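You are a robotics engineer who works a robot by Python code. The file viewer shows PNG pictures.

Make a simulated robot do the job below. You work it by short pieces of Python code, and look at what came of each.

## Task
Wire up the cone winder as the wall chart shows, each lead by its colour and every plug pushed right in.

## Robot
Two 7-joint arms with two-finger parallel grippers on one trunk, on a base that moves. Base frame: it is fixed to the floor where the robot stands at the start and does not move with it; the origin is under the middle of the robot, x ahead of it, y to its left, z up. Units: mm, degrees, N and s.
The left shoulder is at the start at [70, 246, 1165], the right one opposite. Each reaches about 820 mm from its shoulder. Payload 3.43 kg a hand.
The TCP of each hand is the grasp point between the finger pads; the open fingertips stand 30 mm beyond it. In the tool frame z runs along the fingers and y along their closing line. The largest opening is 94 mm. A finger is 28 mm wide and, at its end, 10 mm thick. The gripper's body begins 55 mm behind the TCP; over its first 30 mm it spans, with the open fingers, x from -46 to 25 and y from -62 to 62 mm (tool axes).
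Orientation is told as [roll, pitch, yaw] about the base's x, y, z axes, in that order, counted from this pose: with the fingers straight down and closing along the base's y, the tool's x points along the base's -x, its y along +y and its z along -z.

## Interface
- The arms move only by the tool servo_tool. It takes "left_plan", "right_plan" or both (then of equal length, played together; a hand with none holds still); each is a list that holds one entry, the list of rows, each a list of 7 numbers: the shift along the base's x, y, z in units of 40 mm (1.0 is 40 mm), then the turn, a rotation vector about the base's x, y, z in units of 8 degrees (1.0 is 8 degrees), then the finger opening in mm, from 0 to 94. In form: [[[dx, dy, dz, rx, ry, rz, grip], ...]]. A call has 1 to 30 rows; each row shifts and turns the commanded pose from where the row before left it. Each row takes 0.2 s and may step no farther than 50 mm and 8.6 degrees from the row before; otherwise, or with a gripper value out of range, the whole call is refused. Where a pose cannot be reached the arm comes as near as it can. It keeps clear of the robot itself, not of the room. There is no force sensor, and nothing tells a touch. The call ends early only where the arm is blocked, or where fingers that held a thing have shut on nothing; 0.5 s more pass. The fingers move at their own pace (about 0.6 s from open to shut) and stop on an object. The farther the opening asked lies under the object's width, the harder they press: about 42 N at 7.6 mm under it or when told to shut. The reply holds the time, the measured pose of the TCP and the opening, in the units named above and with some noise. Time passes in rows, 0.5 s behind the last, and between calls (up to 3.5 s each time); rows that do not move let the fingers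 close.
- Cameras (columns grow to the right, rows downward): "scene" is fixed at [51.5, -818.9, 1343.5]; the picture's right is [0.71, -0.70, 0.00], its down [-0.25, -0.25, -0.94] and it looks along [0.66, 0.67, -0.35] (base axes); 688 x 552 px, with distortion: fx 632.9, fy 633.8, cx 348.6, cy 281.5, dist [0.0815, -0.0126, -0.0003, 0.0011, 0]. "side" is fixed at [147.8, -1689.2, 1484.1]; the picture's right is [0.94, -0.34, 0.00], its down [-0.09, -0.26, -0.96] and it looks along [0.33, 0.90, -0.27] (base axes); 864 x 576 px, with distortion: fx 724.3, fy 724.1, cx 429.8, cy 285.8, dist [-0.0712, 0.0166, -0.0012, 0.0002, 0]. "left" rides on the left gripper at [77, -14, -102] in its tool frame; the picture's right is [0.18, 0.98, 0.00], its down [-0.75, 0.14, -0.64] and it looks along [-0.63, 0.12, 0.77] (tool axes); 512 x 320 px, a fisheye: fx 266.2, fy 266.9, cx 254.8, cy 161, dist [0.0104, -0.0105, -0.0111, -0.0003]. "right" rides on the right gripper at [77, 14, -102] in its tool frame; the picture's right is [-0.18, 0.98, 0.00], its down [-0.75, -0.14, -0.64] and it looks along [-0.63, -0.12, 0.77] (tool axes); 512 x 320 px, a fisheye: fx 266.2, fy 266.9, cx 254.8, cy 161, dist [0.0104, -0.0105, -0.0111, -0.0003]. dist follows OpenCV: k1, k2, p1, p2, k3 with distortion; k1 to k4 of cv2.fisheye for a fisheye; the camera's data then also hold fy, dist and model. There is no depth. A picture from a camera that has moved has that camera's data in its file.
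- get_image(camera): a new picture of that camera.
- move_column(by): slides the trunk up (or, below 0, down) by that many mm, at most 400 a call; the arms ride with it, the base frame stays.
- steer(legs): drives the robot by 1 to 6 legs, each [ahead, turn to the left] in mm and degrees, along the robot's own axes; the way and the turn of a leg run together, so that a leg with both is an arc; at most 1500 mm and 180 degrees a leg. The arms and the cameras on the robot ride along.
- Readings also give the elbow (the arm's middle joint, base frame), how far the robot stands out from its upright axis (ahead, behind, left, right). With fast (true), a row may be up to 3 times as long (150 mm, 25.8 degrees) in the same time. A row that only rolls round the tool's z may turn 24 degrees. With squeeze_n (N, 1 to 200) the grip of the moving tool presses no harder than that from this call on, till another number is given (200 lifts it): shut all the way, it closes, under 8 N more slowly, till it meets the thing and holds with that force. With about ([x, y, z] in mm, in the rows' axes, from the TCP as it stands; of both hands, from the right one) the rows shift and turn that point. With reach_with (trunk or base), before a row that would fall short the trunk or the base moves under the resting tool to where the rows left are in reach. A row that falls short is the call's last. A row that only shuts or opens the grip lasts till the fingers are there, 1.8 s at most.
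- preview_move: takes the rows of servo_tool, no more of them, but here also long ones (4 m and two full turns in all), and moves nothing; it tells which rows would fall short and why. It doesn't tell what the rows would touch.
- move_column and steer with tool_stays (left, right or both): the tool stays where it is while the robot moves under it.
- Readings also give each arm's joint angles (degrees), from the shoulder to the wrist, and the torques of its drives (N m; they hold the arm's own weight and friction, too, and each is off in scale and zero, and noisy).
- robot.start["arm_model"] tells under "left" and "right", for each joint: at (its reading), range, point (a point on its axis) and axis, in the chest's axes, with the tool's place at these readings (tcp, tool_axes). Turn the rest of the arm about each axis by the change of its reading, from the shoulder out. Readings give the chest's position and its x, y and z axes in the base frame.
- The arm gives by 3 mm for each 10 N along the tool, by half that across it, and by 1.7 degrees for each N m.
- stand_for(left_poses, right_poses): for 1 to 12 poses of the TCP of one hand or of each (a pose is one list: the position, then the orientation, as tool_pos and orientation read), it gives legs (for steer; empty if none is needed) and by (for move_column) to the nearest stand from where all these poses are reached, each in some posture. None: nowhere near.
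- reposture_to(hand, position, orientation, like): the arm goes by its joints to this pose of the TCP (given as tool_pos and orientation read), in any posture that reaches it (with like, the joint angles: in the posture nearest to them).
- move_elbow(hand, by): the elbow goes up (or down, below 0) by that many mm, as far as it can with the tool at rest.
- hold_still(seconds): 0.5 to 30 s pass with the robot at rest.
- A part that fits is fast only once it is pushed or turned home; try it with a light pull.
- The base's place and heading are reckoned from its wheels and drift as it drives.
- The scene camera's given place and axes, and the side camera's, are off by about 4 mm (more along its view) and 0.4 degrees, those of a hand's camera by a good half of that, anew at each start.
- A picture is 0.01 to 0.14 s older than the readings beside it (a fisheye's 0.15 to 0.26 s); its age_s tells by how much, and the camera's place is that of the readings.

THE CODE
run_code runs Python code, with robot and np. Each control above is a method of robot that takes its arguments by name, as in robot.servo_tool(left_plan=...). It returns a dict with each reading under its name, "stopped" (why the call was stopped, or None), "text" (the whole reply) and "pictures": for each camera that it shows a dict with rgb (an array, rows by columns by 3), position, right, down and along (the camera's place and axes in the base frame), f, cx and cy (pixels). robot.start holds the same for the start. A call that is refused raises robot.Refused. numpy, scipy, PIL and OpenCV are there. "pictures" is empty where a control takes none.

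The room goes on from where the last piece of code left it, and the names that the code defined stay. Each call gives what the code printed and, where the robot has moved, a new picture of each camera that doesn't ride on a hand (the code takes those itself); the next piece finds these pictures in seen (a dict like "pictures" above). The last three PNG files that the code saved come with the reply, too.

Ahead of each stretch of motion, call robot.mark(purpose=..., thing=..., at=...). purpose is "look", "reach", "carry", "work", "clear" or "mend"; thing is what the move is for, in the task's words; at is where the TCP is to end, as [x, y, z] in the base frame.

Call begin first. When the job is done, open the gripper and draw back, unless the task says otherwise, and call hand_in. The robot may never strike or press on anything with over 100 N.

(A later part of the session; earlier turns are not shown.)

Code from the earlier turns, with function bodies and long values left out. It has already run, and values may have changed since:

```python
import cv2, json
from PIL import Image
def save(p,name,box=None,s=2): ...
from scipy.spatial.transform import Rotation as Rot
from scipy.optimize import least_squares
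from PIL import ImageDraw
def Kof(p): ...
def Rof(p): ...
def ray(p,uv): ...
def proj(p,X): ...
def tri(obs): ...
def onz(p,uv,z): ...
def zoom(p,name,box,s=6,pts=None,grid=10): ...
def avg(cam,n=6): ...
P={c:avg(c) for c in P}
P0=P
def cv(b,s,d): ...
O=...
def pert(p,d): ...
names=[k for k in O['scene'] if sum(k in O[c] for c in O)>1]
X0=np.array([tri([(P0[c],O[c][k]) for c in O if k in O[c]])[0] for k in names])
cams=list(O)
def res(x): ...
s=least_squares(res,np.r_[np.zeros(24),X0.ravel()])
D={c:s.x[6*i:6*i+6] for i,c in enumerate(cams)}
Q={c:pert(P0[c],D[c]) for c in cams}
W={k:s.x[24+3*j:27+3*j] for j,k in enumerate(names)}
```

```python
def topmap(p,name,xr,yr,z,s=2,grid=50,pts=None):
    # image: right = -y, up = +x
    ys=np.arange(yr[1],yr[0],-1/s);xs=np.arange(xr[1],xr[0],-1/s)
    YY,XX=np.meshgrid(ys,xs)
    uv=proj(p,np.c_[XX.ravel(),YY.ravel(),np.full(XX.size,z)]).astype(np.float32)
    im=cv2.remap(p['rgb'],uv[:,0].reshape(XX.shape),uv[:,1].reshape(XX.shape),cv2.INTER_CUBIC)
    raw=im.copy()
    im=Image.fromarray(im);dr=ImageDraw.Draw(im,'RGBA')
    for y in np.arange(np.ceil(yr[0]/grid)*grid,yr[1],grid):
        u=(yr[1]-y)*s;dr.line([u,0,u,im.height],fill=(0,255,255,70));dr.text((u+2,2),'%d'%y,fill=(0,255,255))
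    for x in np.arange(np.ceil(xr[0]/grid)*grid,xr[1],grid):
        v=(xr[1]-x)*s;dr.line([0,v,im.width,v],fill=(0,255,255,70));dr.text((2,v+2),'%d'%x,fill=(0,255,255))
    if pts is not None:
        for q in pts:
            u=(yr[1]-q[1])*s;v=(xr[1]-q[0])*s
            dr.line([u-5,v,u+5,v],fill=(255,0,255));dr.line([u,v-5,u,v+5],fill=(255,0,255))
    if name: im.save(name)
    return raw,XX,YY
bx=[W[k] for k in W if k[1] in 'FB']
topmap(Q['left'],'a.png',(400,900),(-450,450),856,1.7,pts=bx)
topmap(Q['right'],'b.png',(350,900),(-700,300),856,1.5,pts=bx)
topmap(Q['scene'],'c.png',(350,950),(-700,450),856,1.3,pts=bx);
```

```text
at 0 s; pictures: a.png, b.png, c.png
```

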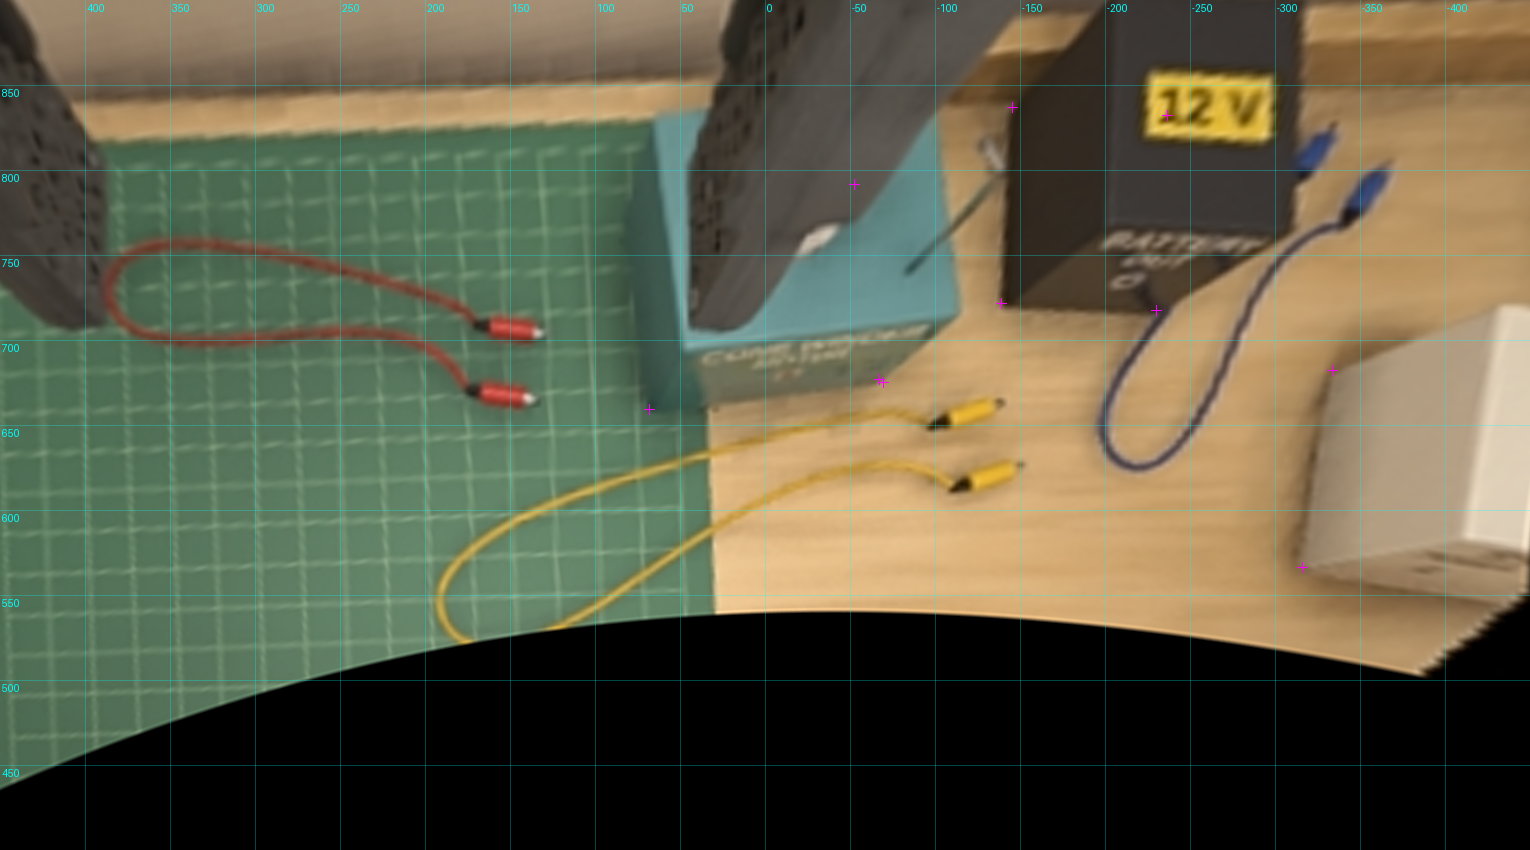

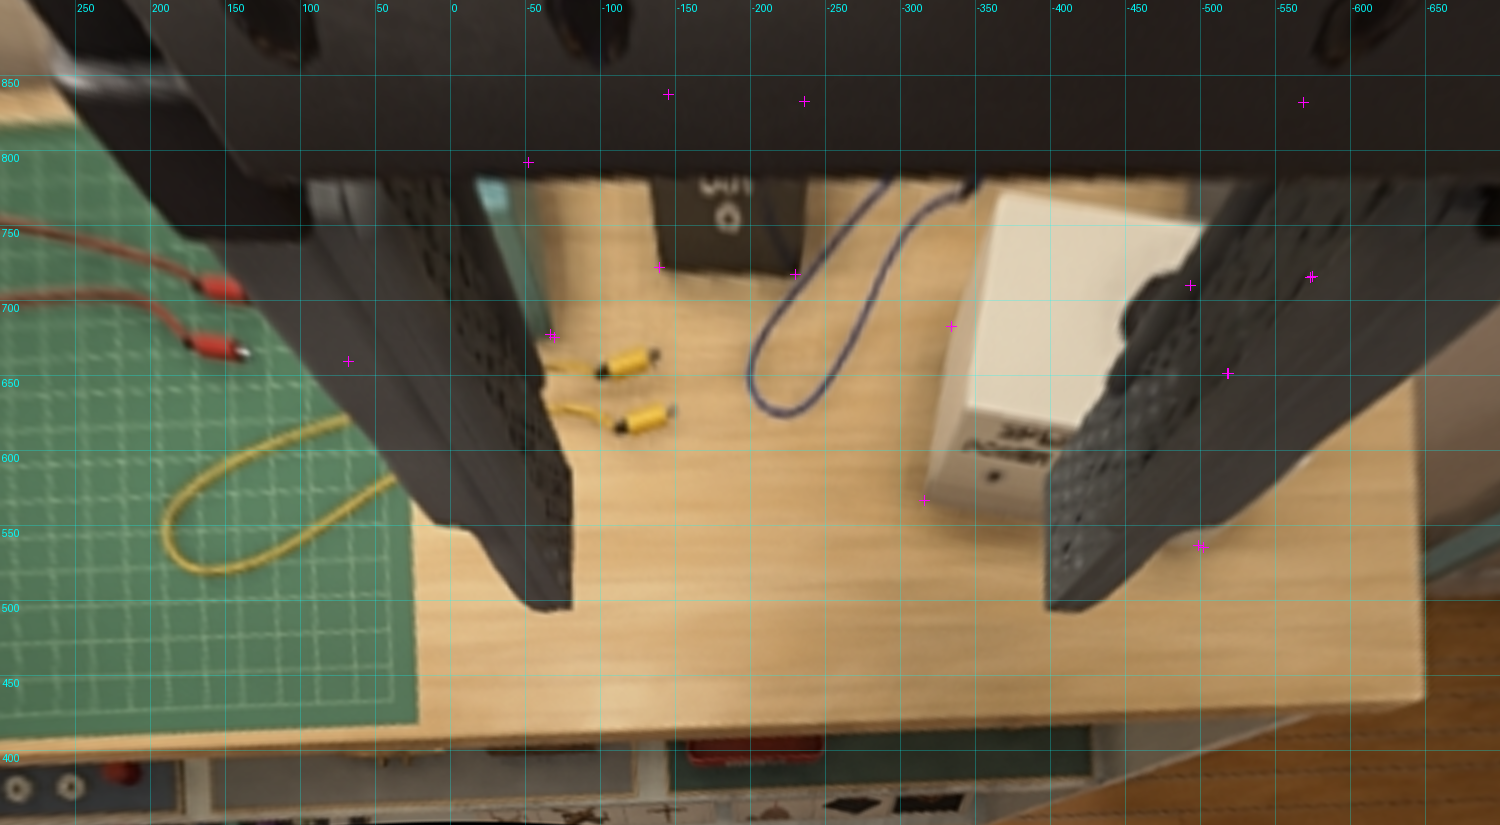

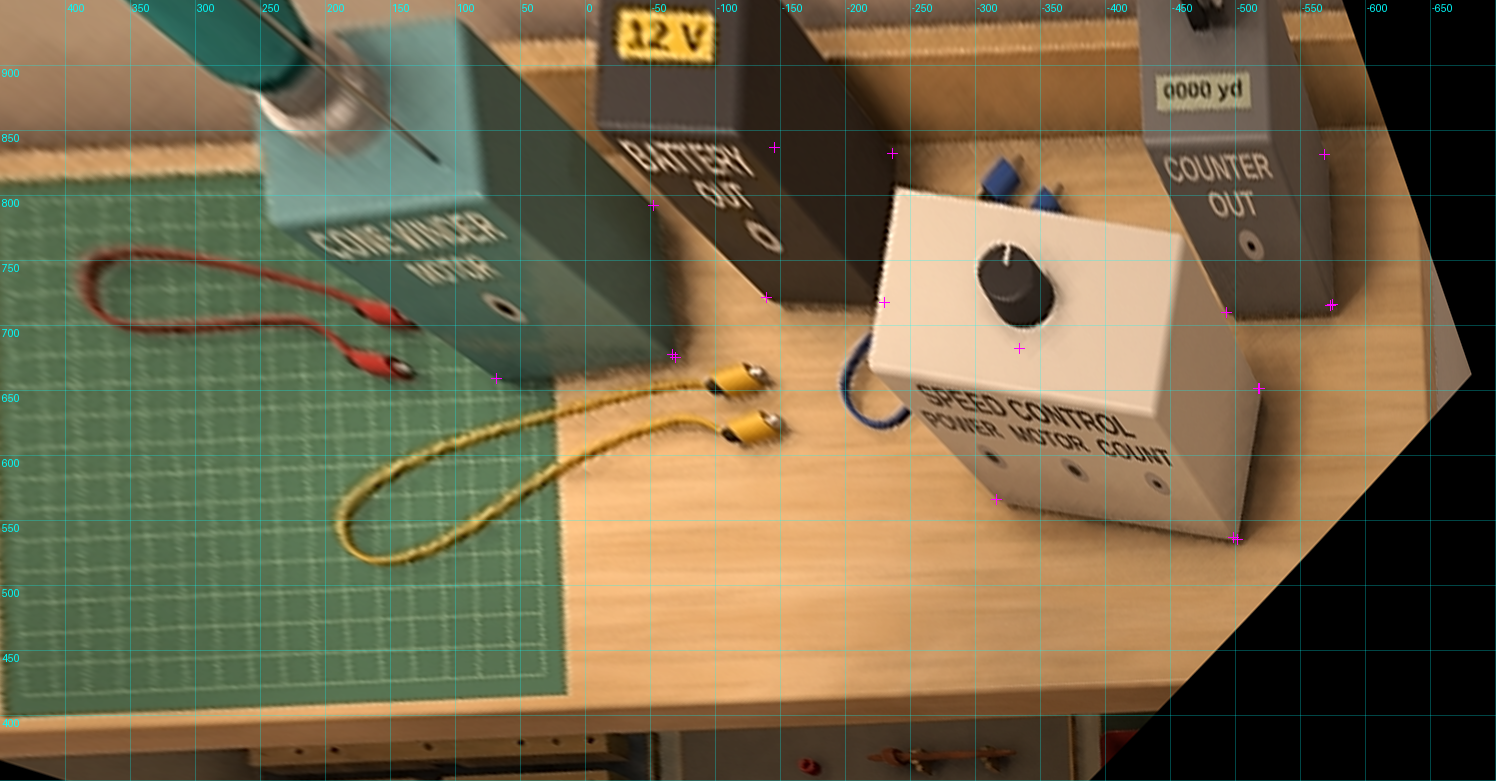

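```python
S=Q['scene'];SD=Q['side']
c1=lambda x,y:(140+x/5-.5,200+y/5-.5); c2=lambda x,y:(310+x/5-.5,240+y/5-.5); c3=lambda x,y:(330+x/4-.5,280+y/4-.5)
print('wire base',tri([(S,c1(809,489)),(SD,c2(499,328))]))
print('wire bend',tri([(S,c1(807,300)),(SD,c2(498,190))]))
print('wire top',tri([(S,c1(796,249)),(SD,c2(503,166))]))
print('knob',tri([(S,c3(468,443)),(SD,c2(592,590))]))
print('wheel',tri([(S,c3(1172,352)),(SD,c2(1165,610))]))
print('chart',tri([(S,(372,204)),(SD,c2(812,38))]),tri([(S,(662,263.5)),(SD,c2(1372,298))]))
print('rail top', onz(S,c3(700,290),890), onz(S,c3(700,385),852))
zoom(P['side'],'a.png',(0,380,420,576),3,grid=20)
zoom(P['side'],'b.png',(200,80,380,270),6,grid=20)
zoom(P['scene'],'c.png',(60,0,260,260),5,grid=20)
RP=[[783,-351,883,0,0,-40],[695,-534,915,0,0,3.5],[523,-465,915,0,0,-9],[700,-185,915,0,0,-3],[618,-129,883,0,0,-72],[542,-346,915,0,0,-9]]
LP=[[667,158,883,0,0,-100],[648,-2,915,0,-15,7.6]]
for a in [dict(right_poses=RP),dict(right_poses=RP,left_poses=LP),dict(right_poses=RP[1:]),dict(right_poses=RP+LP)]:
    try: print(robot.stand_for(**a)['text'])
    except Exception as e: print(e)
```

```text
wire base (array([695.8, -42.4, 937.9]), [array([ 0. , -0.2]), array([-0. ,  0.1])])
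wire bend (array([ 694.6,  -45.6, 1008.9]), [array([ 0.1, -1.3]), array([-0.2,  0.8])])
wire top (array([ 703.1,  -30. , 1018.9]), [array([-0. ,  0.1]), array([ 0. , -0.1])])
knob (array([ 609.4, -416.5,  948. ]), [array([-0.1,  0.3]), array([ 0.1, -0.2])])
wheel (array([ 798.1, -544. ,  959.9]), [array([ 0. , -0.2]), array([-0. ,  0.1])])
chart (array([ 862.9,  -46.9, 1074. ]), [array([-0. , -0.5]), array([-0. ,  0.3])]) (array([ 887. , -537.4, 1074.3]), [array([ 0. , -0.1]), array([-0. ,  0.1])])
rail top [ 852.3 -347.3  890. ] [ 848.6 -353.3  852. ]
legs: [[0.0, -63.4], [167.7, 0.0], [0.0, 93.4]]
by: 0.0
legs: [[0.0, -63.4], [167.7, 0.0], [0.0, 78.4]]
by: -100.0
legs: [[0.0, -63.4], [167.7, 0.0], [0.0, 93.4]]
by: 0.0
legs: [[0.0, -63.4], [167.7, 0.0], [0.0, 123.4]]
by: 0.0
at 0 s; pictures: scene, side, a.png, b.png, c.png
```

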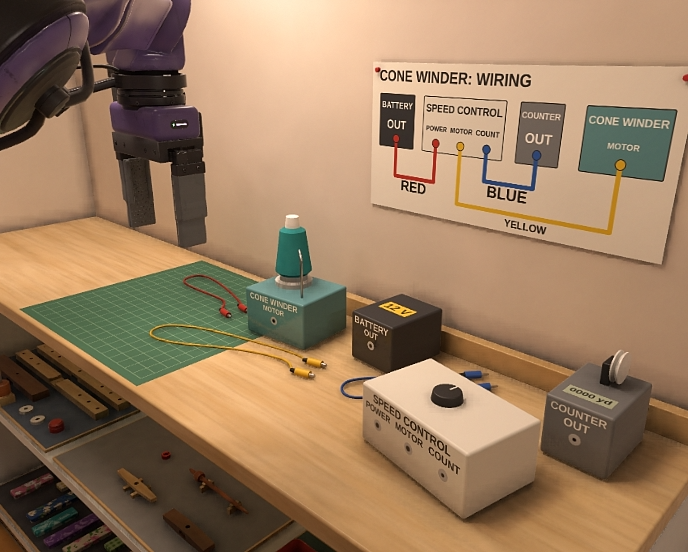

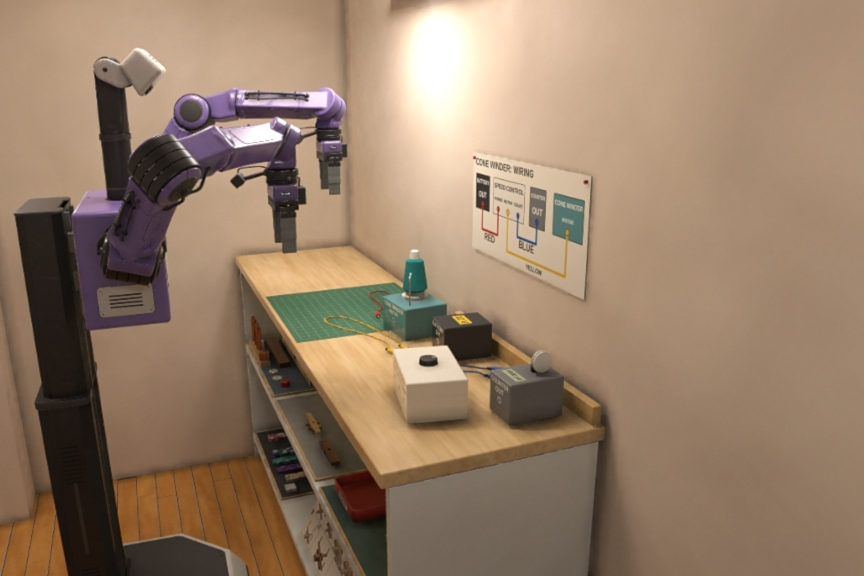

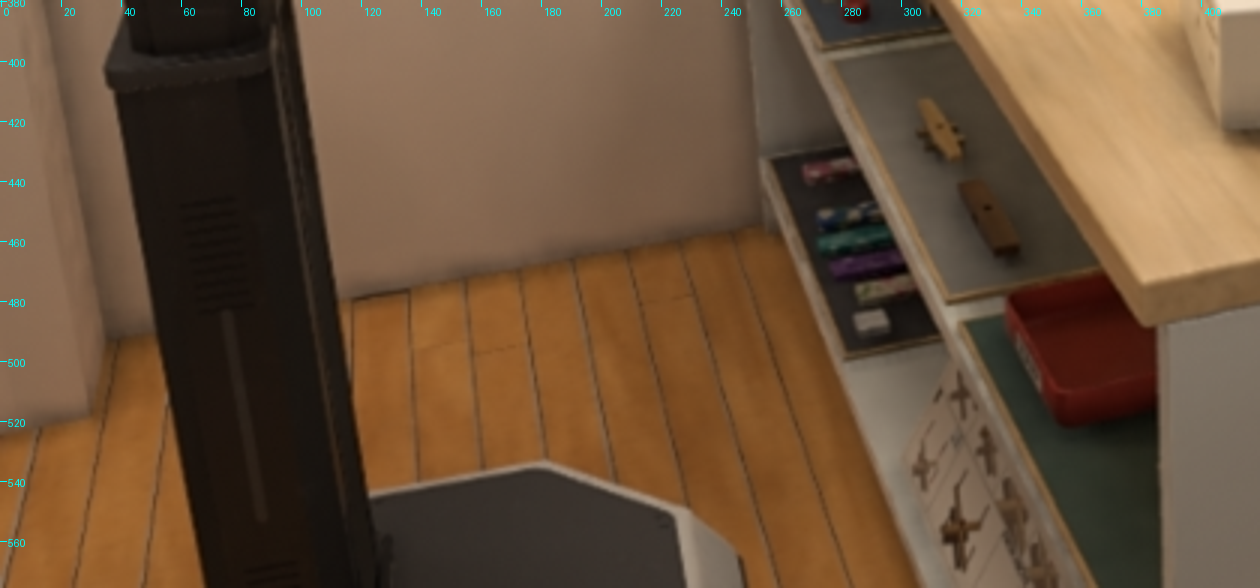

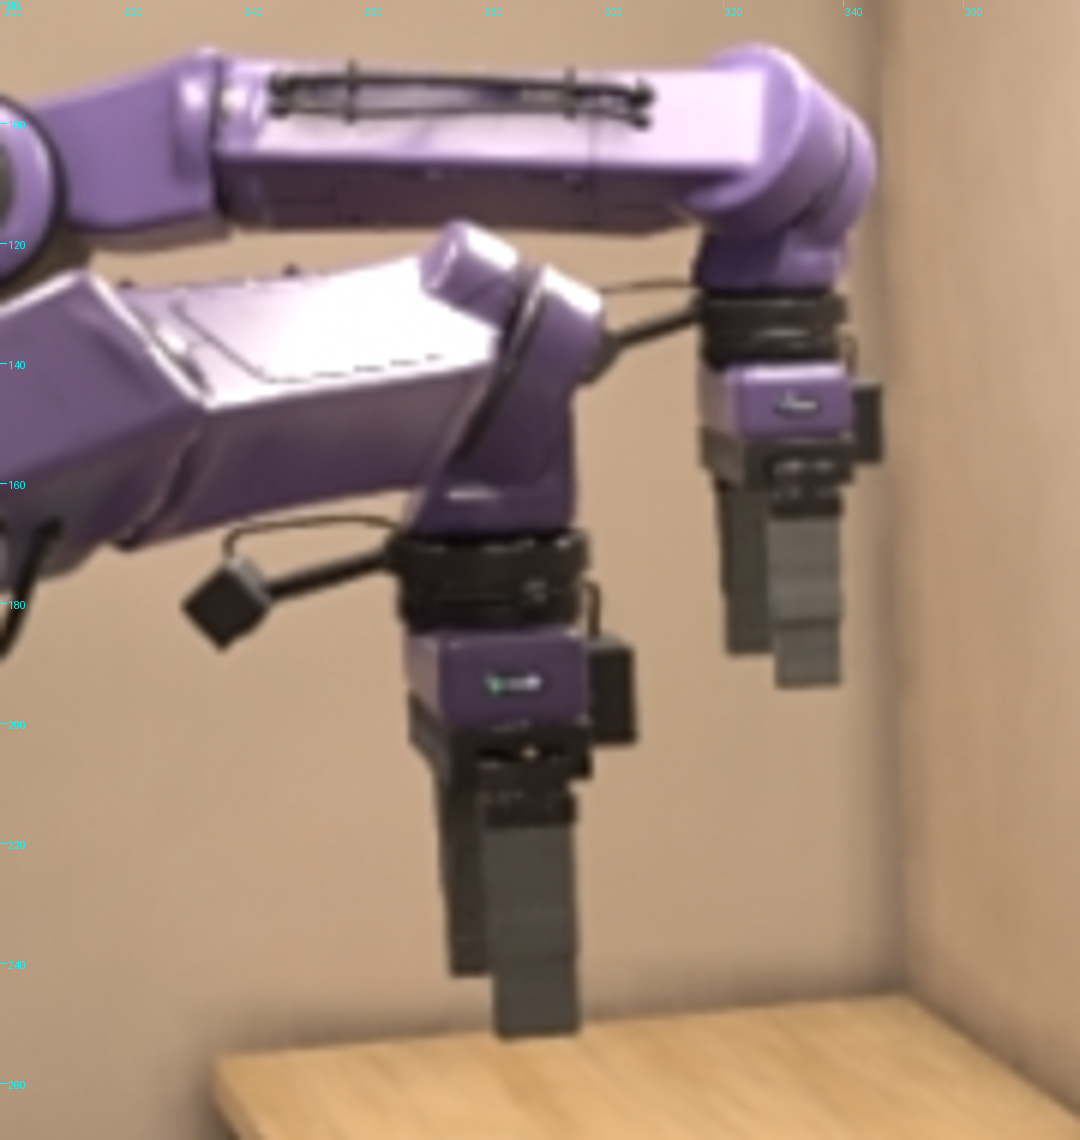

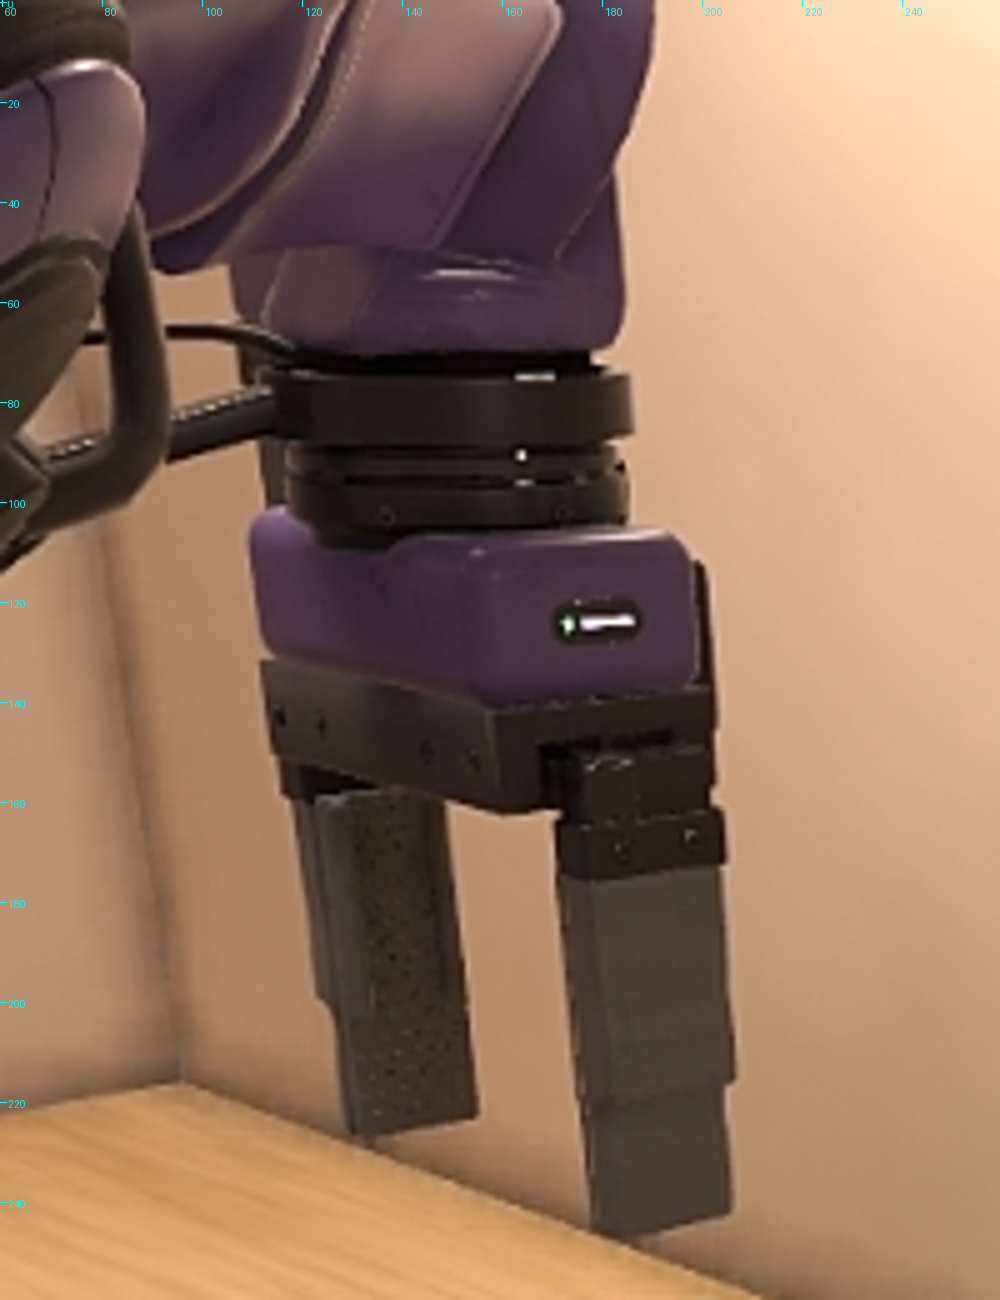

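```python
for z in (200,250,300,350):
    print(z,[onz(SD,uv,z) for uv in [(123,544),(181,533),(229,549),(232,575),(246,566)]])
print('cabinet',onz(SD,(253,455),0), onz(SD,(379,476),852),onz(SD,(235,256),852))
AM=robot.start['arm_model']
def fk(h,q):
    m=AM[h];R=np.eye(3);t=np.zeros(3);pts=[]
    for i in range(7):
        a=np.array(m['axis'][i]);p=np.array(m['point'][i]);pts.append(R@p+t)
        Ri=Rot.from_rotvec(a/np.linalg.norm(a)*np.radians(q[i]-m['at'][i])).as_matrix()
        t=R@(p-Ri@p)+t;R=R@Ri
    return R@np.array(m['tcp'])+t,R@np.array(m['tool_axes']).T,np.array(pts)
for e in (2,10,20,30,40,50,60):
    q=list(AM['left']['at']);q[3]=e;pts=fk('left',q)[2];print(e,np.linalg.norm(pts[5]-pts[1]))
RP=[[783,-351,883,0,-8,-40],[806,-319,883,0,-8,-40],[695,-534,915,0,-8,3.5],[523,-465,915,0,-8,-9],[618,-129,883,0,0,-72]]
LP=[[705,152,883,0,0,-100],[648,-2,915,0,-8,7.6],[700,-185,915,0,-8,-3],[542,-346,915,0,-8,-9]]
for a in [dict(right_poses=RP,left_poses=LP),dict(left_poses=LP),dict(right_poses=RP)]:
    try: print(robot.stand_for(**a)['text'])
    except Exception as e: print(e)
```

```text
200 [array([-81.4, 281.6, 200. ]), array([ 81.8, 283.6, 200. ]), array([209.9, 158. , 200. ]), array([206.2,  37.4, 200. ]), array([246.9,  64.1, 200. ])]
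250 [array([-72.5, 204.8, 250. ]), array([ 84.4, 206.7, 250. ]), array([207.4,  86. , 250. ]), array([203.9, -29.9, 250. ]), array([243. ,  -4.3, 250. ])]
300 [array([-63.6, 127.9, 300. ]), array([ 86.9, 129.8, 300. ]), array([205. ,  13.9, 300. ]), array([201.6, -97.2, 300. ]), array([239.1, -72.6, 300. ])]
350 [array([-54.7,  51.1, 350. ]), array([ 89.5,  52.9, 350. ]), array([202.5, -58.1, 350. ]), array([ 199.3, -164.5,  350. ]), array([ 235.2, -141. ,  350. ])]
cabinet [ 375.1 1059.7    0. ] [ 432.8 -662.6  852. ] [ 366.2 1029.5  852. ]
2 624.9210042418608
10 626.7783757242086
20 624.8282330481385
30 618.1473617917884
40 606.7874176356374
50 590.8363180899227
60 570.4177085439158
legs: None
by: None
legs: [[0.0, -63.4], [167.7, 0.0], [0.0, 33.4]]
by: 0.0
legs: [[0.0, -45.0], [106.1, 0.0], [0.0, 75.0]]
by: -100.0
at 0 s; pictures: scene, side
```

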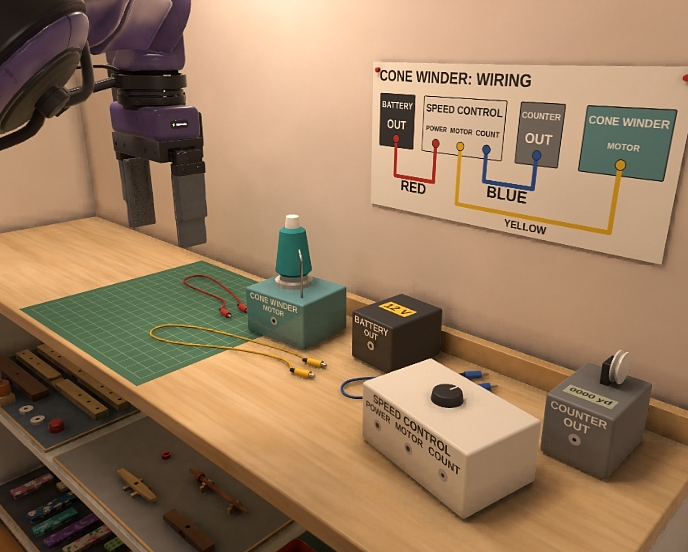

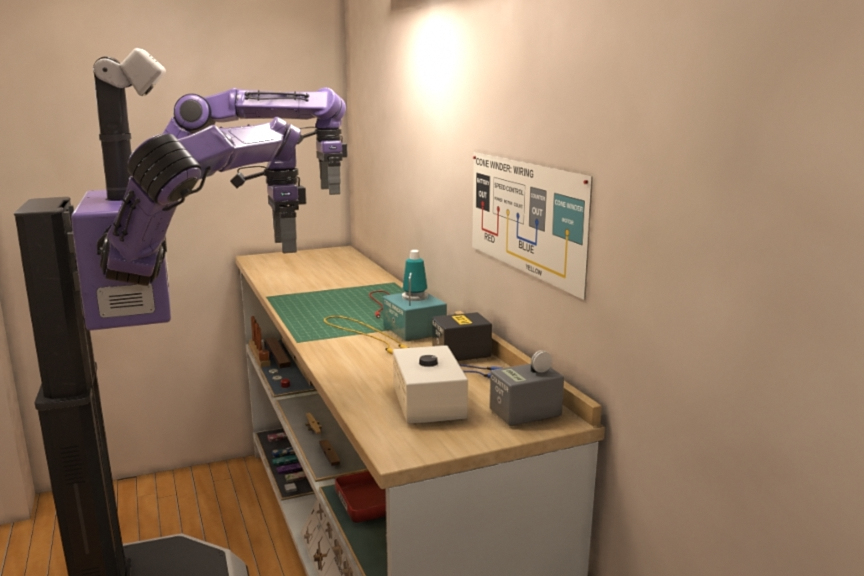

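```python
R0=np.diag([-1.,1,-1])
def Rt(o): return Rot.from_euler('xyz',o,degrees=True).as_matrix()@R0
def ik(h,pose,stand,q0,zc=1165,w=0.02):
    Rb=Rot.from_euler('z',stand[2],degrees=True).as_matrix();c=np.array([stand[0],stand[1],zc])
    p=Rb.T@(np.array(pose[:3])-c);R=Rb.T@Rt(pose[3:]);rg=np.array(AM[h]['range'])
    def f(q):
        a,B,_=fk(h,q);return np.r_[a-p,200*Rot.from_matrix(B@R.T).as_rotvec(),w*(q-q0)]
    s=least_squares(f,np.clip(q0,rg[:,0]+1,rg[:,1]-1),bounds=(rg[:,0],rg[:,1]))
    return s.x,np.linalg.norm(s.fun[:6]),Rb@fk(h,s.x)[2][3]+c
T=dict(B2=[783,-351,883,0,0,-40],ctr=[695,-534,915,0,0,3.5],B1=[806,-319,883,0,0,-40],cnt=[523,-465,915,0,0,-9],Y1=[618,-129,883,0,0,-72],mot=[533,-405,915,0,0,-9],win=[648,-2,915,0,0,7.6],R1=[667,158,883,0,0,-100],bat=[700,-185,915,0,0,-3],R2=[705,152,883,0,0,-100],pow=[542,-346,915,0,0,-9])
for st in [(105,20,22),(105,30,30)]:
    print(st)
    for k,v in T.items():
        q,e,el=ik('right',v,st,np.array(AM['right']['at']));print(k,q,round(e,1),el)
```

```text
(105, 20, 22)
B2 [120.9  65.   24.6  66.3 -40.1 -74.6  69.7] 0.0 [ 477.4 -372.5 1210.6]
ctr [ 143.3   99.6   37.4   64.   -63.8 -105.2   20.1] 0.0 [ 370.7 -449.4 1126.7]
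B1 [114.6  58.1  27.7  60.9 -34.9 -74.3  69.9] 0.0 [ 500.2 -343.3 1209.8]
cnt [ 130.3  140.6   67.3  114.4  -65.4 -135.3   57.8] 0.0 [ 199.5 -428.2 1022.8]
Y1 [139.3  57.9  15.4 118.6 -63.5 -62.6 152.1] 0.0 [ 469.5 -358.3 1268.2]
mot [170.   31.8 -57.7 122.1  -9.3 -30.7  -8.5] 0.1 [ 379.1 -322.2 1391.8]
win [122.5  40.3  39.2 104.6 -51.4 -68.7  80.8] 0.0 [ 520.3 -264.5 1271.1]
R1 [118.3  -6.2  20.4  73.3  -5.6 -55.8 166.2] 0.0 [ 492.5  -43.9 1276.9]
bat [133.3  67.2  27.7 101.5 -55.7 -78.8  70.4] 0.0 [ 460.9 -383.8 1231.8]
R2 [112.6  -2.7  22.7  63.5  -8.1 -62.5 166. ] 0.0 [ 509.4  -55.  1250.9]
pow [ 127.   132.3   57.5  127.9  -65.6 -127.6   76.8] 0.0 [ 226.7 -445.3 1046.1]
(105, 30, 30)
B2 [170.   94.4  -0.2  71.5 -62.6 -94.4  79.6] 0.4 [ 454.8 -385.7 1137.8]
ctr [170.   63.7 -57.9  63.1  -4.6 -66.3 -18. ] 0.0 [ 453.3 -365.8 1266.5]
B1 [170.   94.3   0.   76.1 -65.6 -89.8  82.5] 20.1 [ 455.  -385.6 1138.6]
cnt [170.   36.2 -81.1 112.3  18.2 -35.7 -42.4] 0.1 [ 422.4 -296.  1377.2]
Y1 [151.   26.2 -19.2 125.1 -27.5 -25.  110.2] 0.0 [ 485.4 -192.2 1375. ]
mot [170.   31.3 -73.8 121.4  10.7 -30.1 -32.2] 0.1 [ 418.  -275.4 1392.7]
win [130.6  57.   31.8 113.7 -57.9 -72.9  85.5] 0.0 [ 532.3 -278.1 1257.1]
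R1 [125.3   0.3  12.4  86.7  -3.7 -47.  161.6] 0.0 [ 505.3  -17.8 1309.1]
bat [ 141.9   97.1   32.   107.8  -64.8 -103.5   79.4] 0.0 [ 439.7 -395.1 1133.9]
R2 [120.7   5.4  14.6  78.5  -7.7 -53.  162.6] 0.0 [ 526.4  -34.  1288.1]
pow [170.   27.7 -65.3 128.5   1.5 -25.8 -18.1] 0.1 [ 415.  -258.1 1403.2]
at 0 s; pictures: none, as the robot has not moved
```

```python
np.set_printoptions(precision=2,suppress=True,linewidth=160)
for i in range(4):
    r=robot.get_image(camera='right');p=r['pictures']['right'];print(p['position'],p['along']*100)
print(r['text'])
robot.mark(purpose='reach',thing='blue lead',at=[515,-89,1180])
r=robot.steer(legs=[[105,15]]);print(r['text']);last=r
```

```text
[ 293.8 -192.8 1282.7] [ 63.23 -11.67 -76.59]
[ 293.8 -192.8 1282.7] [ 63.23 -11.67 -76.59]
[ 293.8 -192.8 1282.7] [ 63.23 -11.67 -76.59]
[ 293.8 -192.8 1282.7] [ 63.23 -11.67 -76.59]
taken
clock: 2.1
left_tool_pos: [591.4, 341.5, 1233.0]
left_orientation: [0.1, 0.0, 15.3]
left_opening: 94.1
left_joint angles: [151.8, 6.8, 20.1, 67.2, 18.7, -106.5, 49.4]
left_joint torques: [14.25, 2.04, 1.68, -8.72, -0.02, -0.02, 0.01]
left_elbow: [257.7, 334.8, 1406.6]
right_tool_pos: [515.2, -86.9, 1180.7]
right_orientation: [0.2, -0.1, 15.4]
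right_opening: 94.0
right_joint angles: [163.7, 50.4, 46.5, 119.8, -10.6, -108.8, 86.5]
right_joint torques: [8.08, -3.11, 5.96, -5.16, 0.02, 0.04, -0.02]
right_elbow: [366.2, -388.4, 1351.1]
trunk travel left (down, up): [-745.0, 95.0]
robot x, y, heading: [102.6, 15.3, 15.1]
stands out: [616.0, 272.0, 336.0, 534.0]
chest position: [104.4, 12.6, 1165.4]
chest axes: [[0.9645, 0.264, 0.0002], [-0.264, 0.9645, 0.0004], [-0.0001, -0.0004, 1.0]]
at 2 s; pictures: scene, side
```

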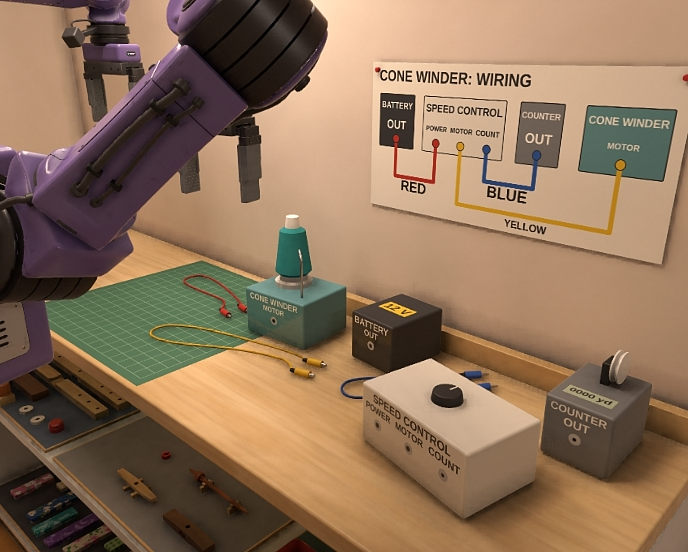

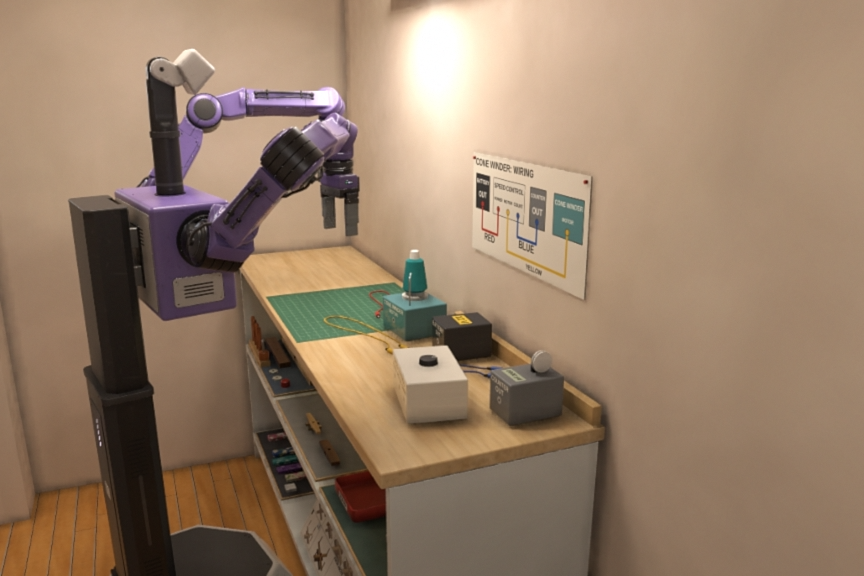

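```python
from scipy.interpolate import CubicSpline, PchipInterpolator
def cur(h): return np.r_[last[h+'_tool_pos'],last[h+'_orientation']].astype(float)
CMD={h:cur(h) for h in ['left','right']};GR={'left':94.,'right':94.}
def rows_for(h,wps,grip=None,v=36,w=7,nmin=2,gspan=(0,.8)):
    pts=np.array([CMD[h]]+[np.array(x,float) for x in wps])
    cost=lambda a:np.maximum(np.linalg.norm(np.diff(a[:,:3],axis=0),axis=1)/v,np.linalg.norm(np.diff(a[:,3:],axis=0),axis=1)/w)+1e-7
    t=np.r_[0,np.cumsum(cost(pts))];f=PchipInterpolator(t,pts)
    tt=np.linspace(0,t[-1],400);L=np.r_[0,np.cumsum(cost(f(tt)))]
    n=nmin
    while True:
        k=np.arange(n);sp=np.minimum(1,np.minimum(k+.7,n-k-.4)/2.2)
        if sp.sum()>=L[-1]:break
        n+=1
    s=np.r_[0,np.cumsum(sp)]/sp.sum();ps=f(np.interp(s*L[-1],L,tt))
    g1=GR[h] if grip is None else grip;rows=[]
    for i in range(n):
        rv=Rot.from_matrix(Rt(ps[i+1,3:])@Rt(ps[i,3:]).T).as_rotvec(degrees=True)
        a=np.clip((s[i+1]-gspan[0])/(gspan[1]-gspan[0]),0,1)
        rows.append([float(x) for x in np.r_[(ps[i+1,:3]-ps[i,:3])/40,rv/8,GR[h]+(g1-GR[h])*a]])
    return rows,pts[-1],g1
LOG=[]
def send(h,rows,**kw):
    global last
    for i in range(0,len(rows),30):
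        last=robot.servo_tool(**{h+'_plan':[rows[i:i+30]]},**kw)
        LOG.append({k:v for k,v in last.items() if k!='pictures'})
        if last['stopped']: print('STOPPED',last['stopped']);print(last['text']);return False
    return True
def show(h): print(h,'t',last['clock'],'cmd',CMD[h],'is',cur(h),'open',last[h+'_opening'],'\n  q',last[h+'_joint angles'],'tau',last[h+'_joint torques'],'elbow',last[h+'_elbow'],'chest',last['chest position'])
def go(h,wps,grip=None,**kw):
    rows,end,g=rows_for(h,wps,grip,**kw)
    ok=send(h,rows);CMD[h]=end if ok else cur(h);GR[h]=g;show(h);return ok
def pre(h,wps,grip=None,**kw):
    rows,end,g=rows_for(h,wps,grip,**kw);print(len(rows),robot.preview_move(**{h+'_plan':[rows]})['text'])
def setgrip(h,g,n=1,**kw):
    ok=send(h,[[0,0,0,0,0,0,g]]*n,**kw);GR[h]=g;show(h);return ok
V={}
def snap(name,cam,n=5):
    p=avg(cam,n);p['cam']=cam;p['pose']={h:cur(h) for h in CMD};p['cmd']={h:CMD[h].copy() for h in CMD};p['open']={h:last[h+'_opening'] for h in CMD};V[name]=p;return p
snap('r1','right');snap('l1','left')
zoom(V['r1'],'a.png',(0,0,512,320),3,grid=20);zoom(V['l1'],'b.png',(0,0,512,320),3,grid=20)
pre('right',[[690,-290,1100,0,-4,-25],[775,-345,980,0,-4,-40],[783,-351,885,0,-4,-40]],36)
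pre('right',[[783,-351,885,0,-4,-40],[740,-440,1000,0,-4,-10],[685,-534,915,0,-4,3.5],[740,-440,1000,0,-4,-10],[805,-319,885,0,-4,-40],[660,-570,1000,0,-4,-20],[500,-465,915,0,-4,-9]],36,v=90,w=20)
```

```text
17 every row is in reach
21 every row is in reach
at 2 s; pictures: scene, side, a.png, b.png
```

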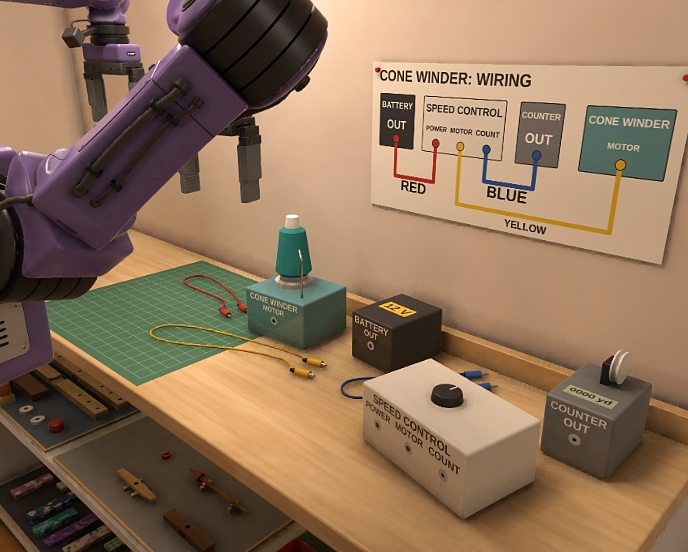

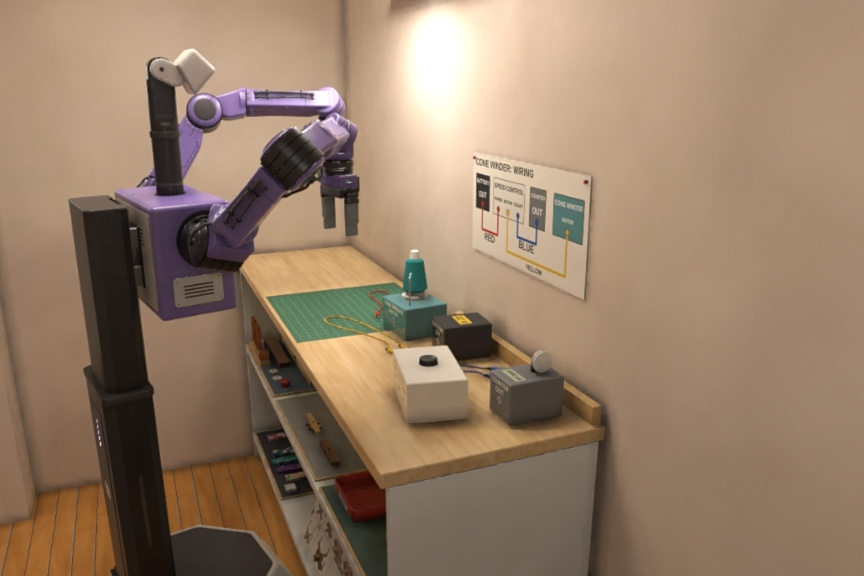

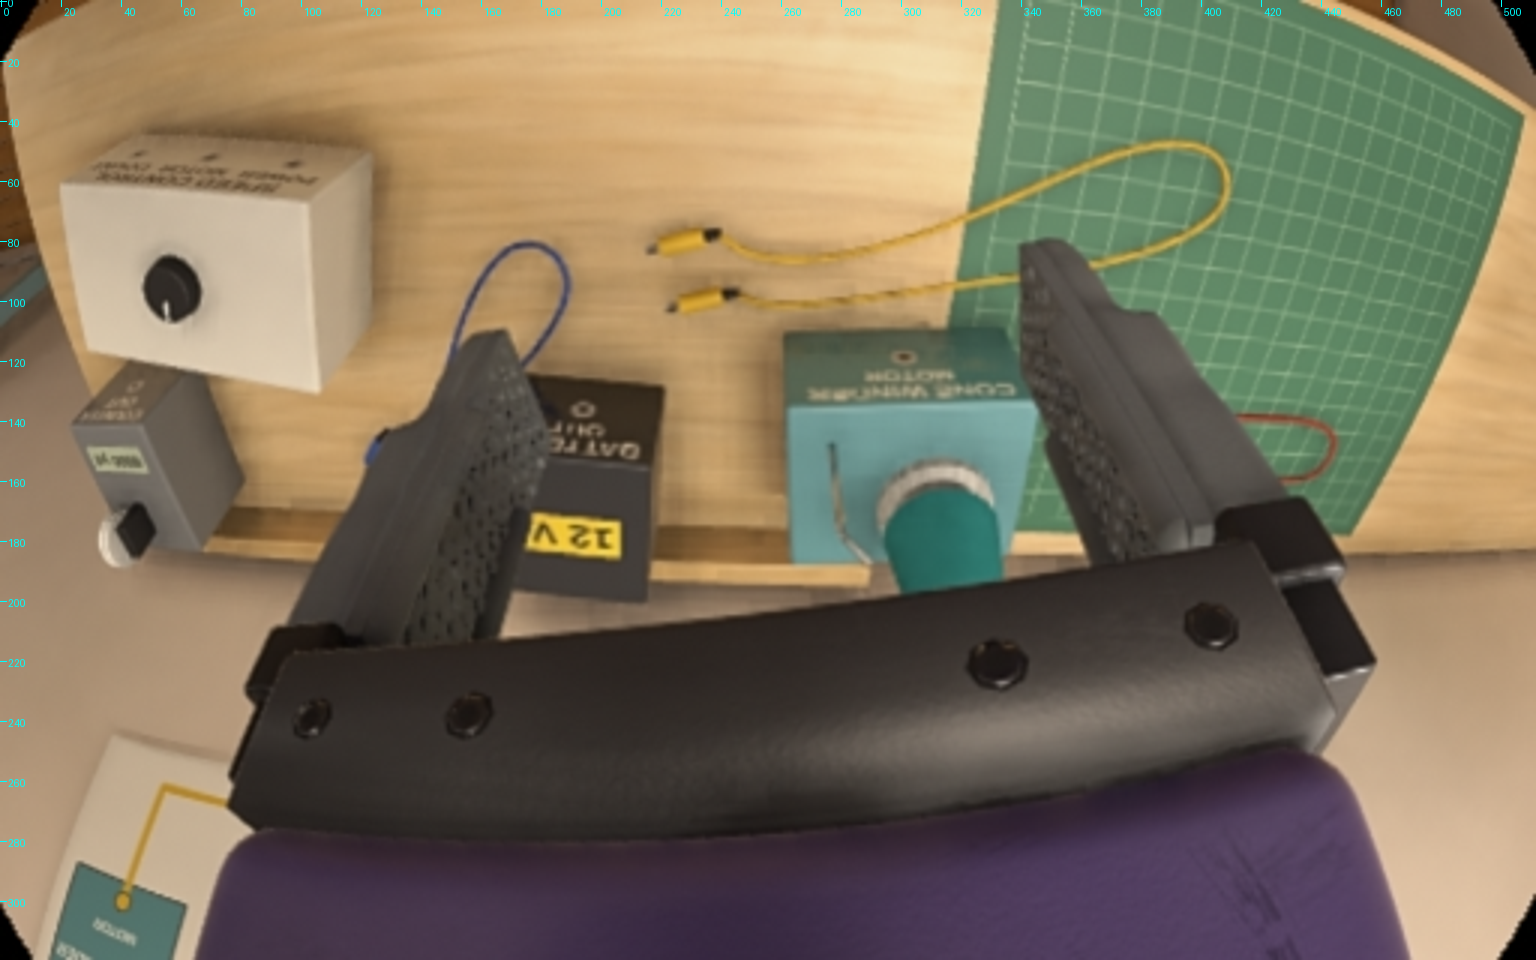

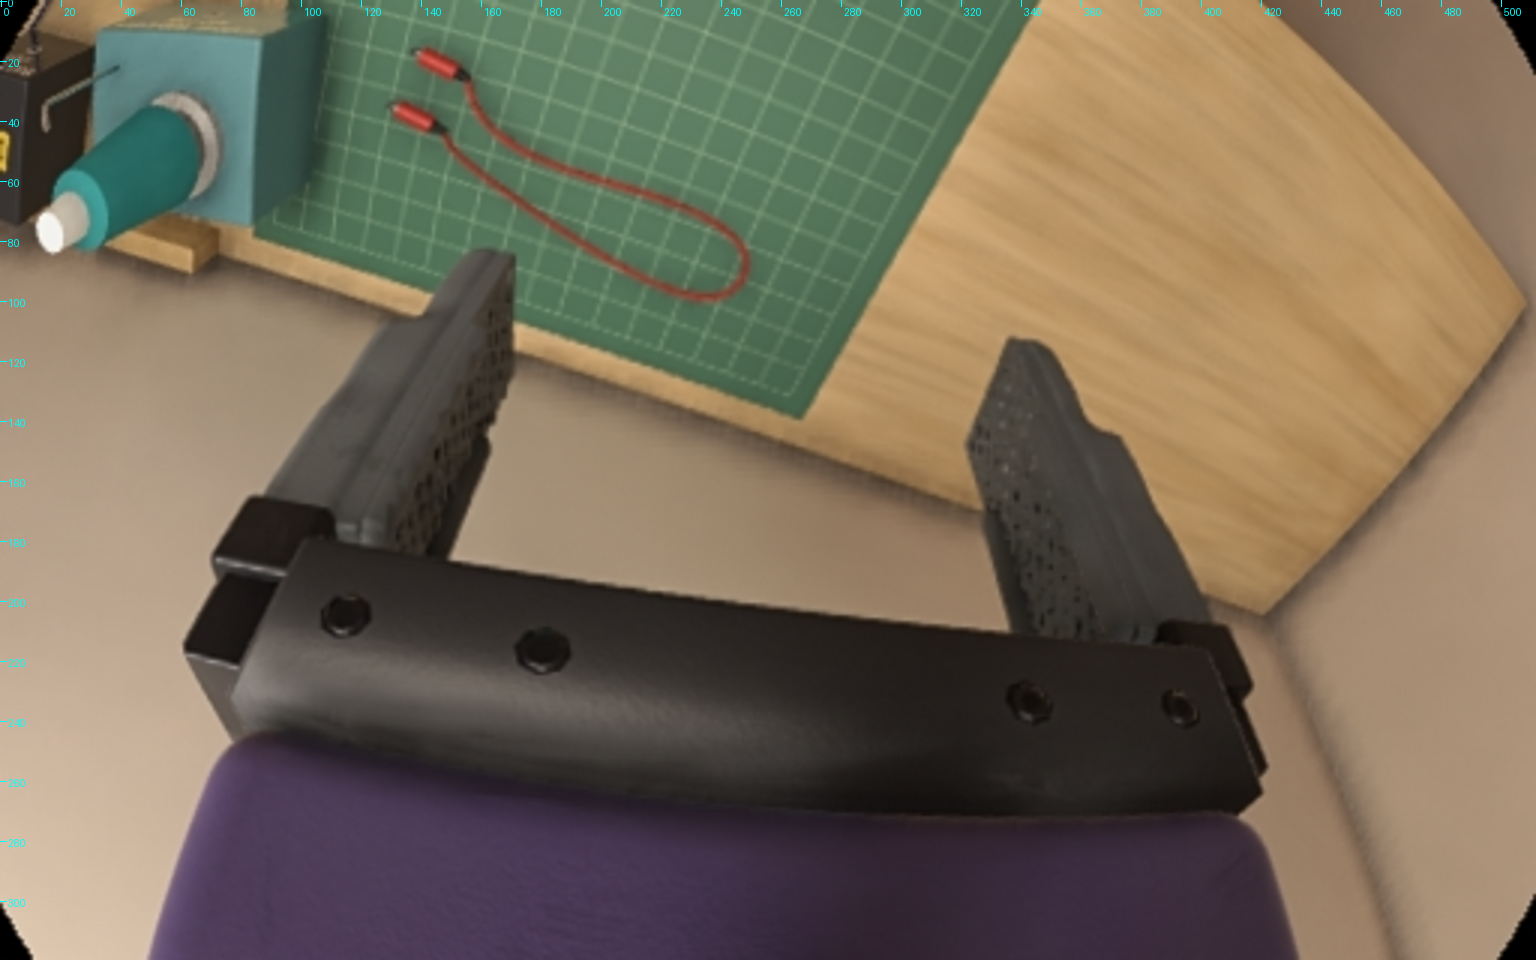

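```python
robot.mark(purpose='reach',thing='yellow lead, first plug',at=[617,-127,883])
go('right',[[600,-121,1040,0,-4,-55],[615,-122,935,0,-4,-72]],32)
p=snap('r2','right');snap('s2','scene');snap('d2','side')
zoom(p,'a.png',(0,0,512,320),3,grid=20)
topmap(p,'b.png',(580,690),(-180,-60),858,9,grid=10)
```

```text
right t 5.7 cmd [ 615. -122.  935.    0.   -4.  -72.] is [ 615.3 -122.7  935.1   -0.1   -3.9  -71.8] open 32.9 
  q [132.7, 48.1, 32.5, 114.7, -54.5, -73.7, 156.8] tau [12.09, -2.7, 6.47, -2.05, -0.08, 0.04, -0.06] elbow [452.6, -359.2, 1286.0] chest [104.8, 12.5, 1166.0]
at 6 s; pictures: scene, side, a.png, b.png
```

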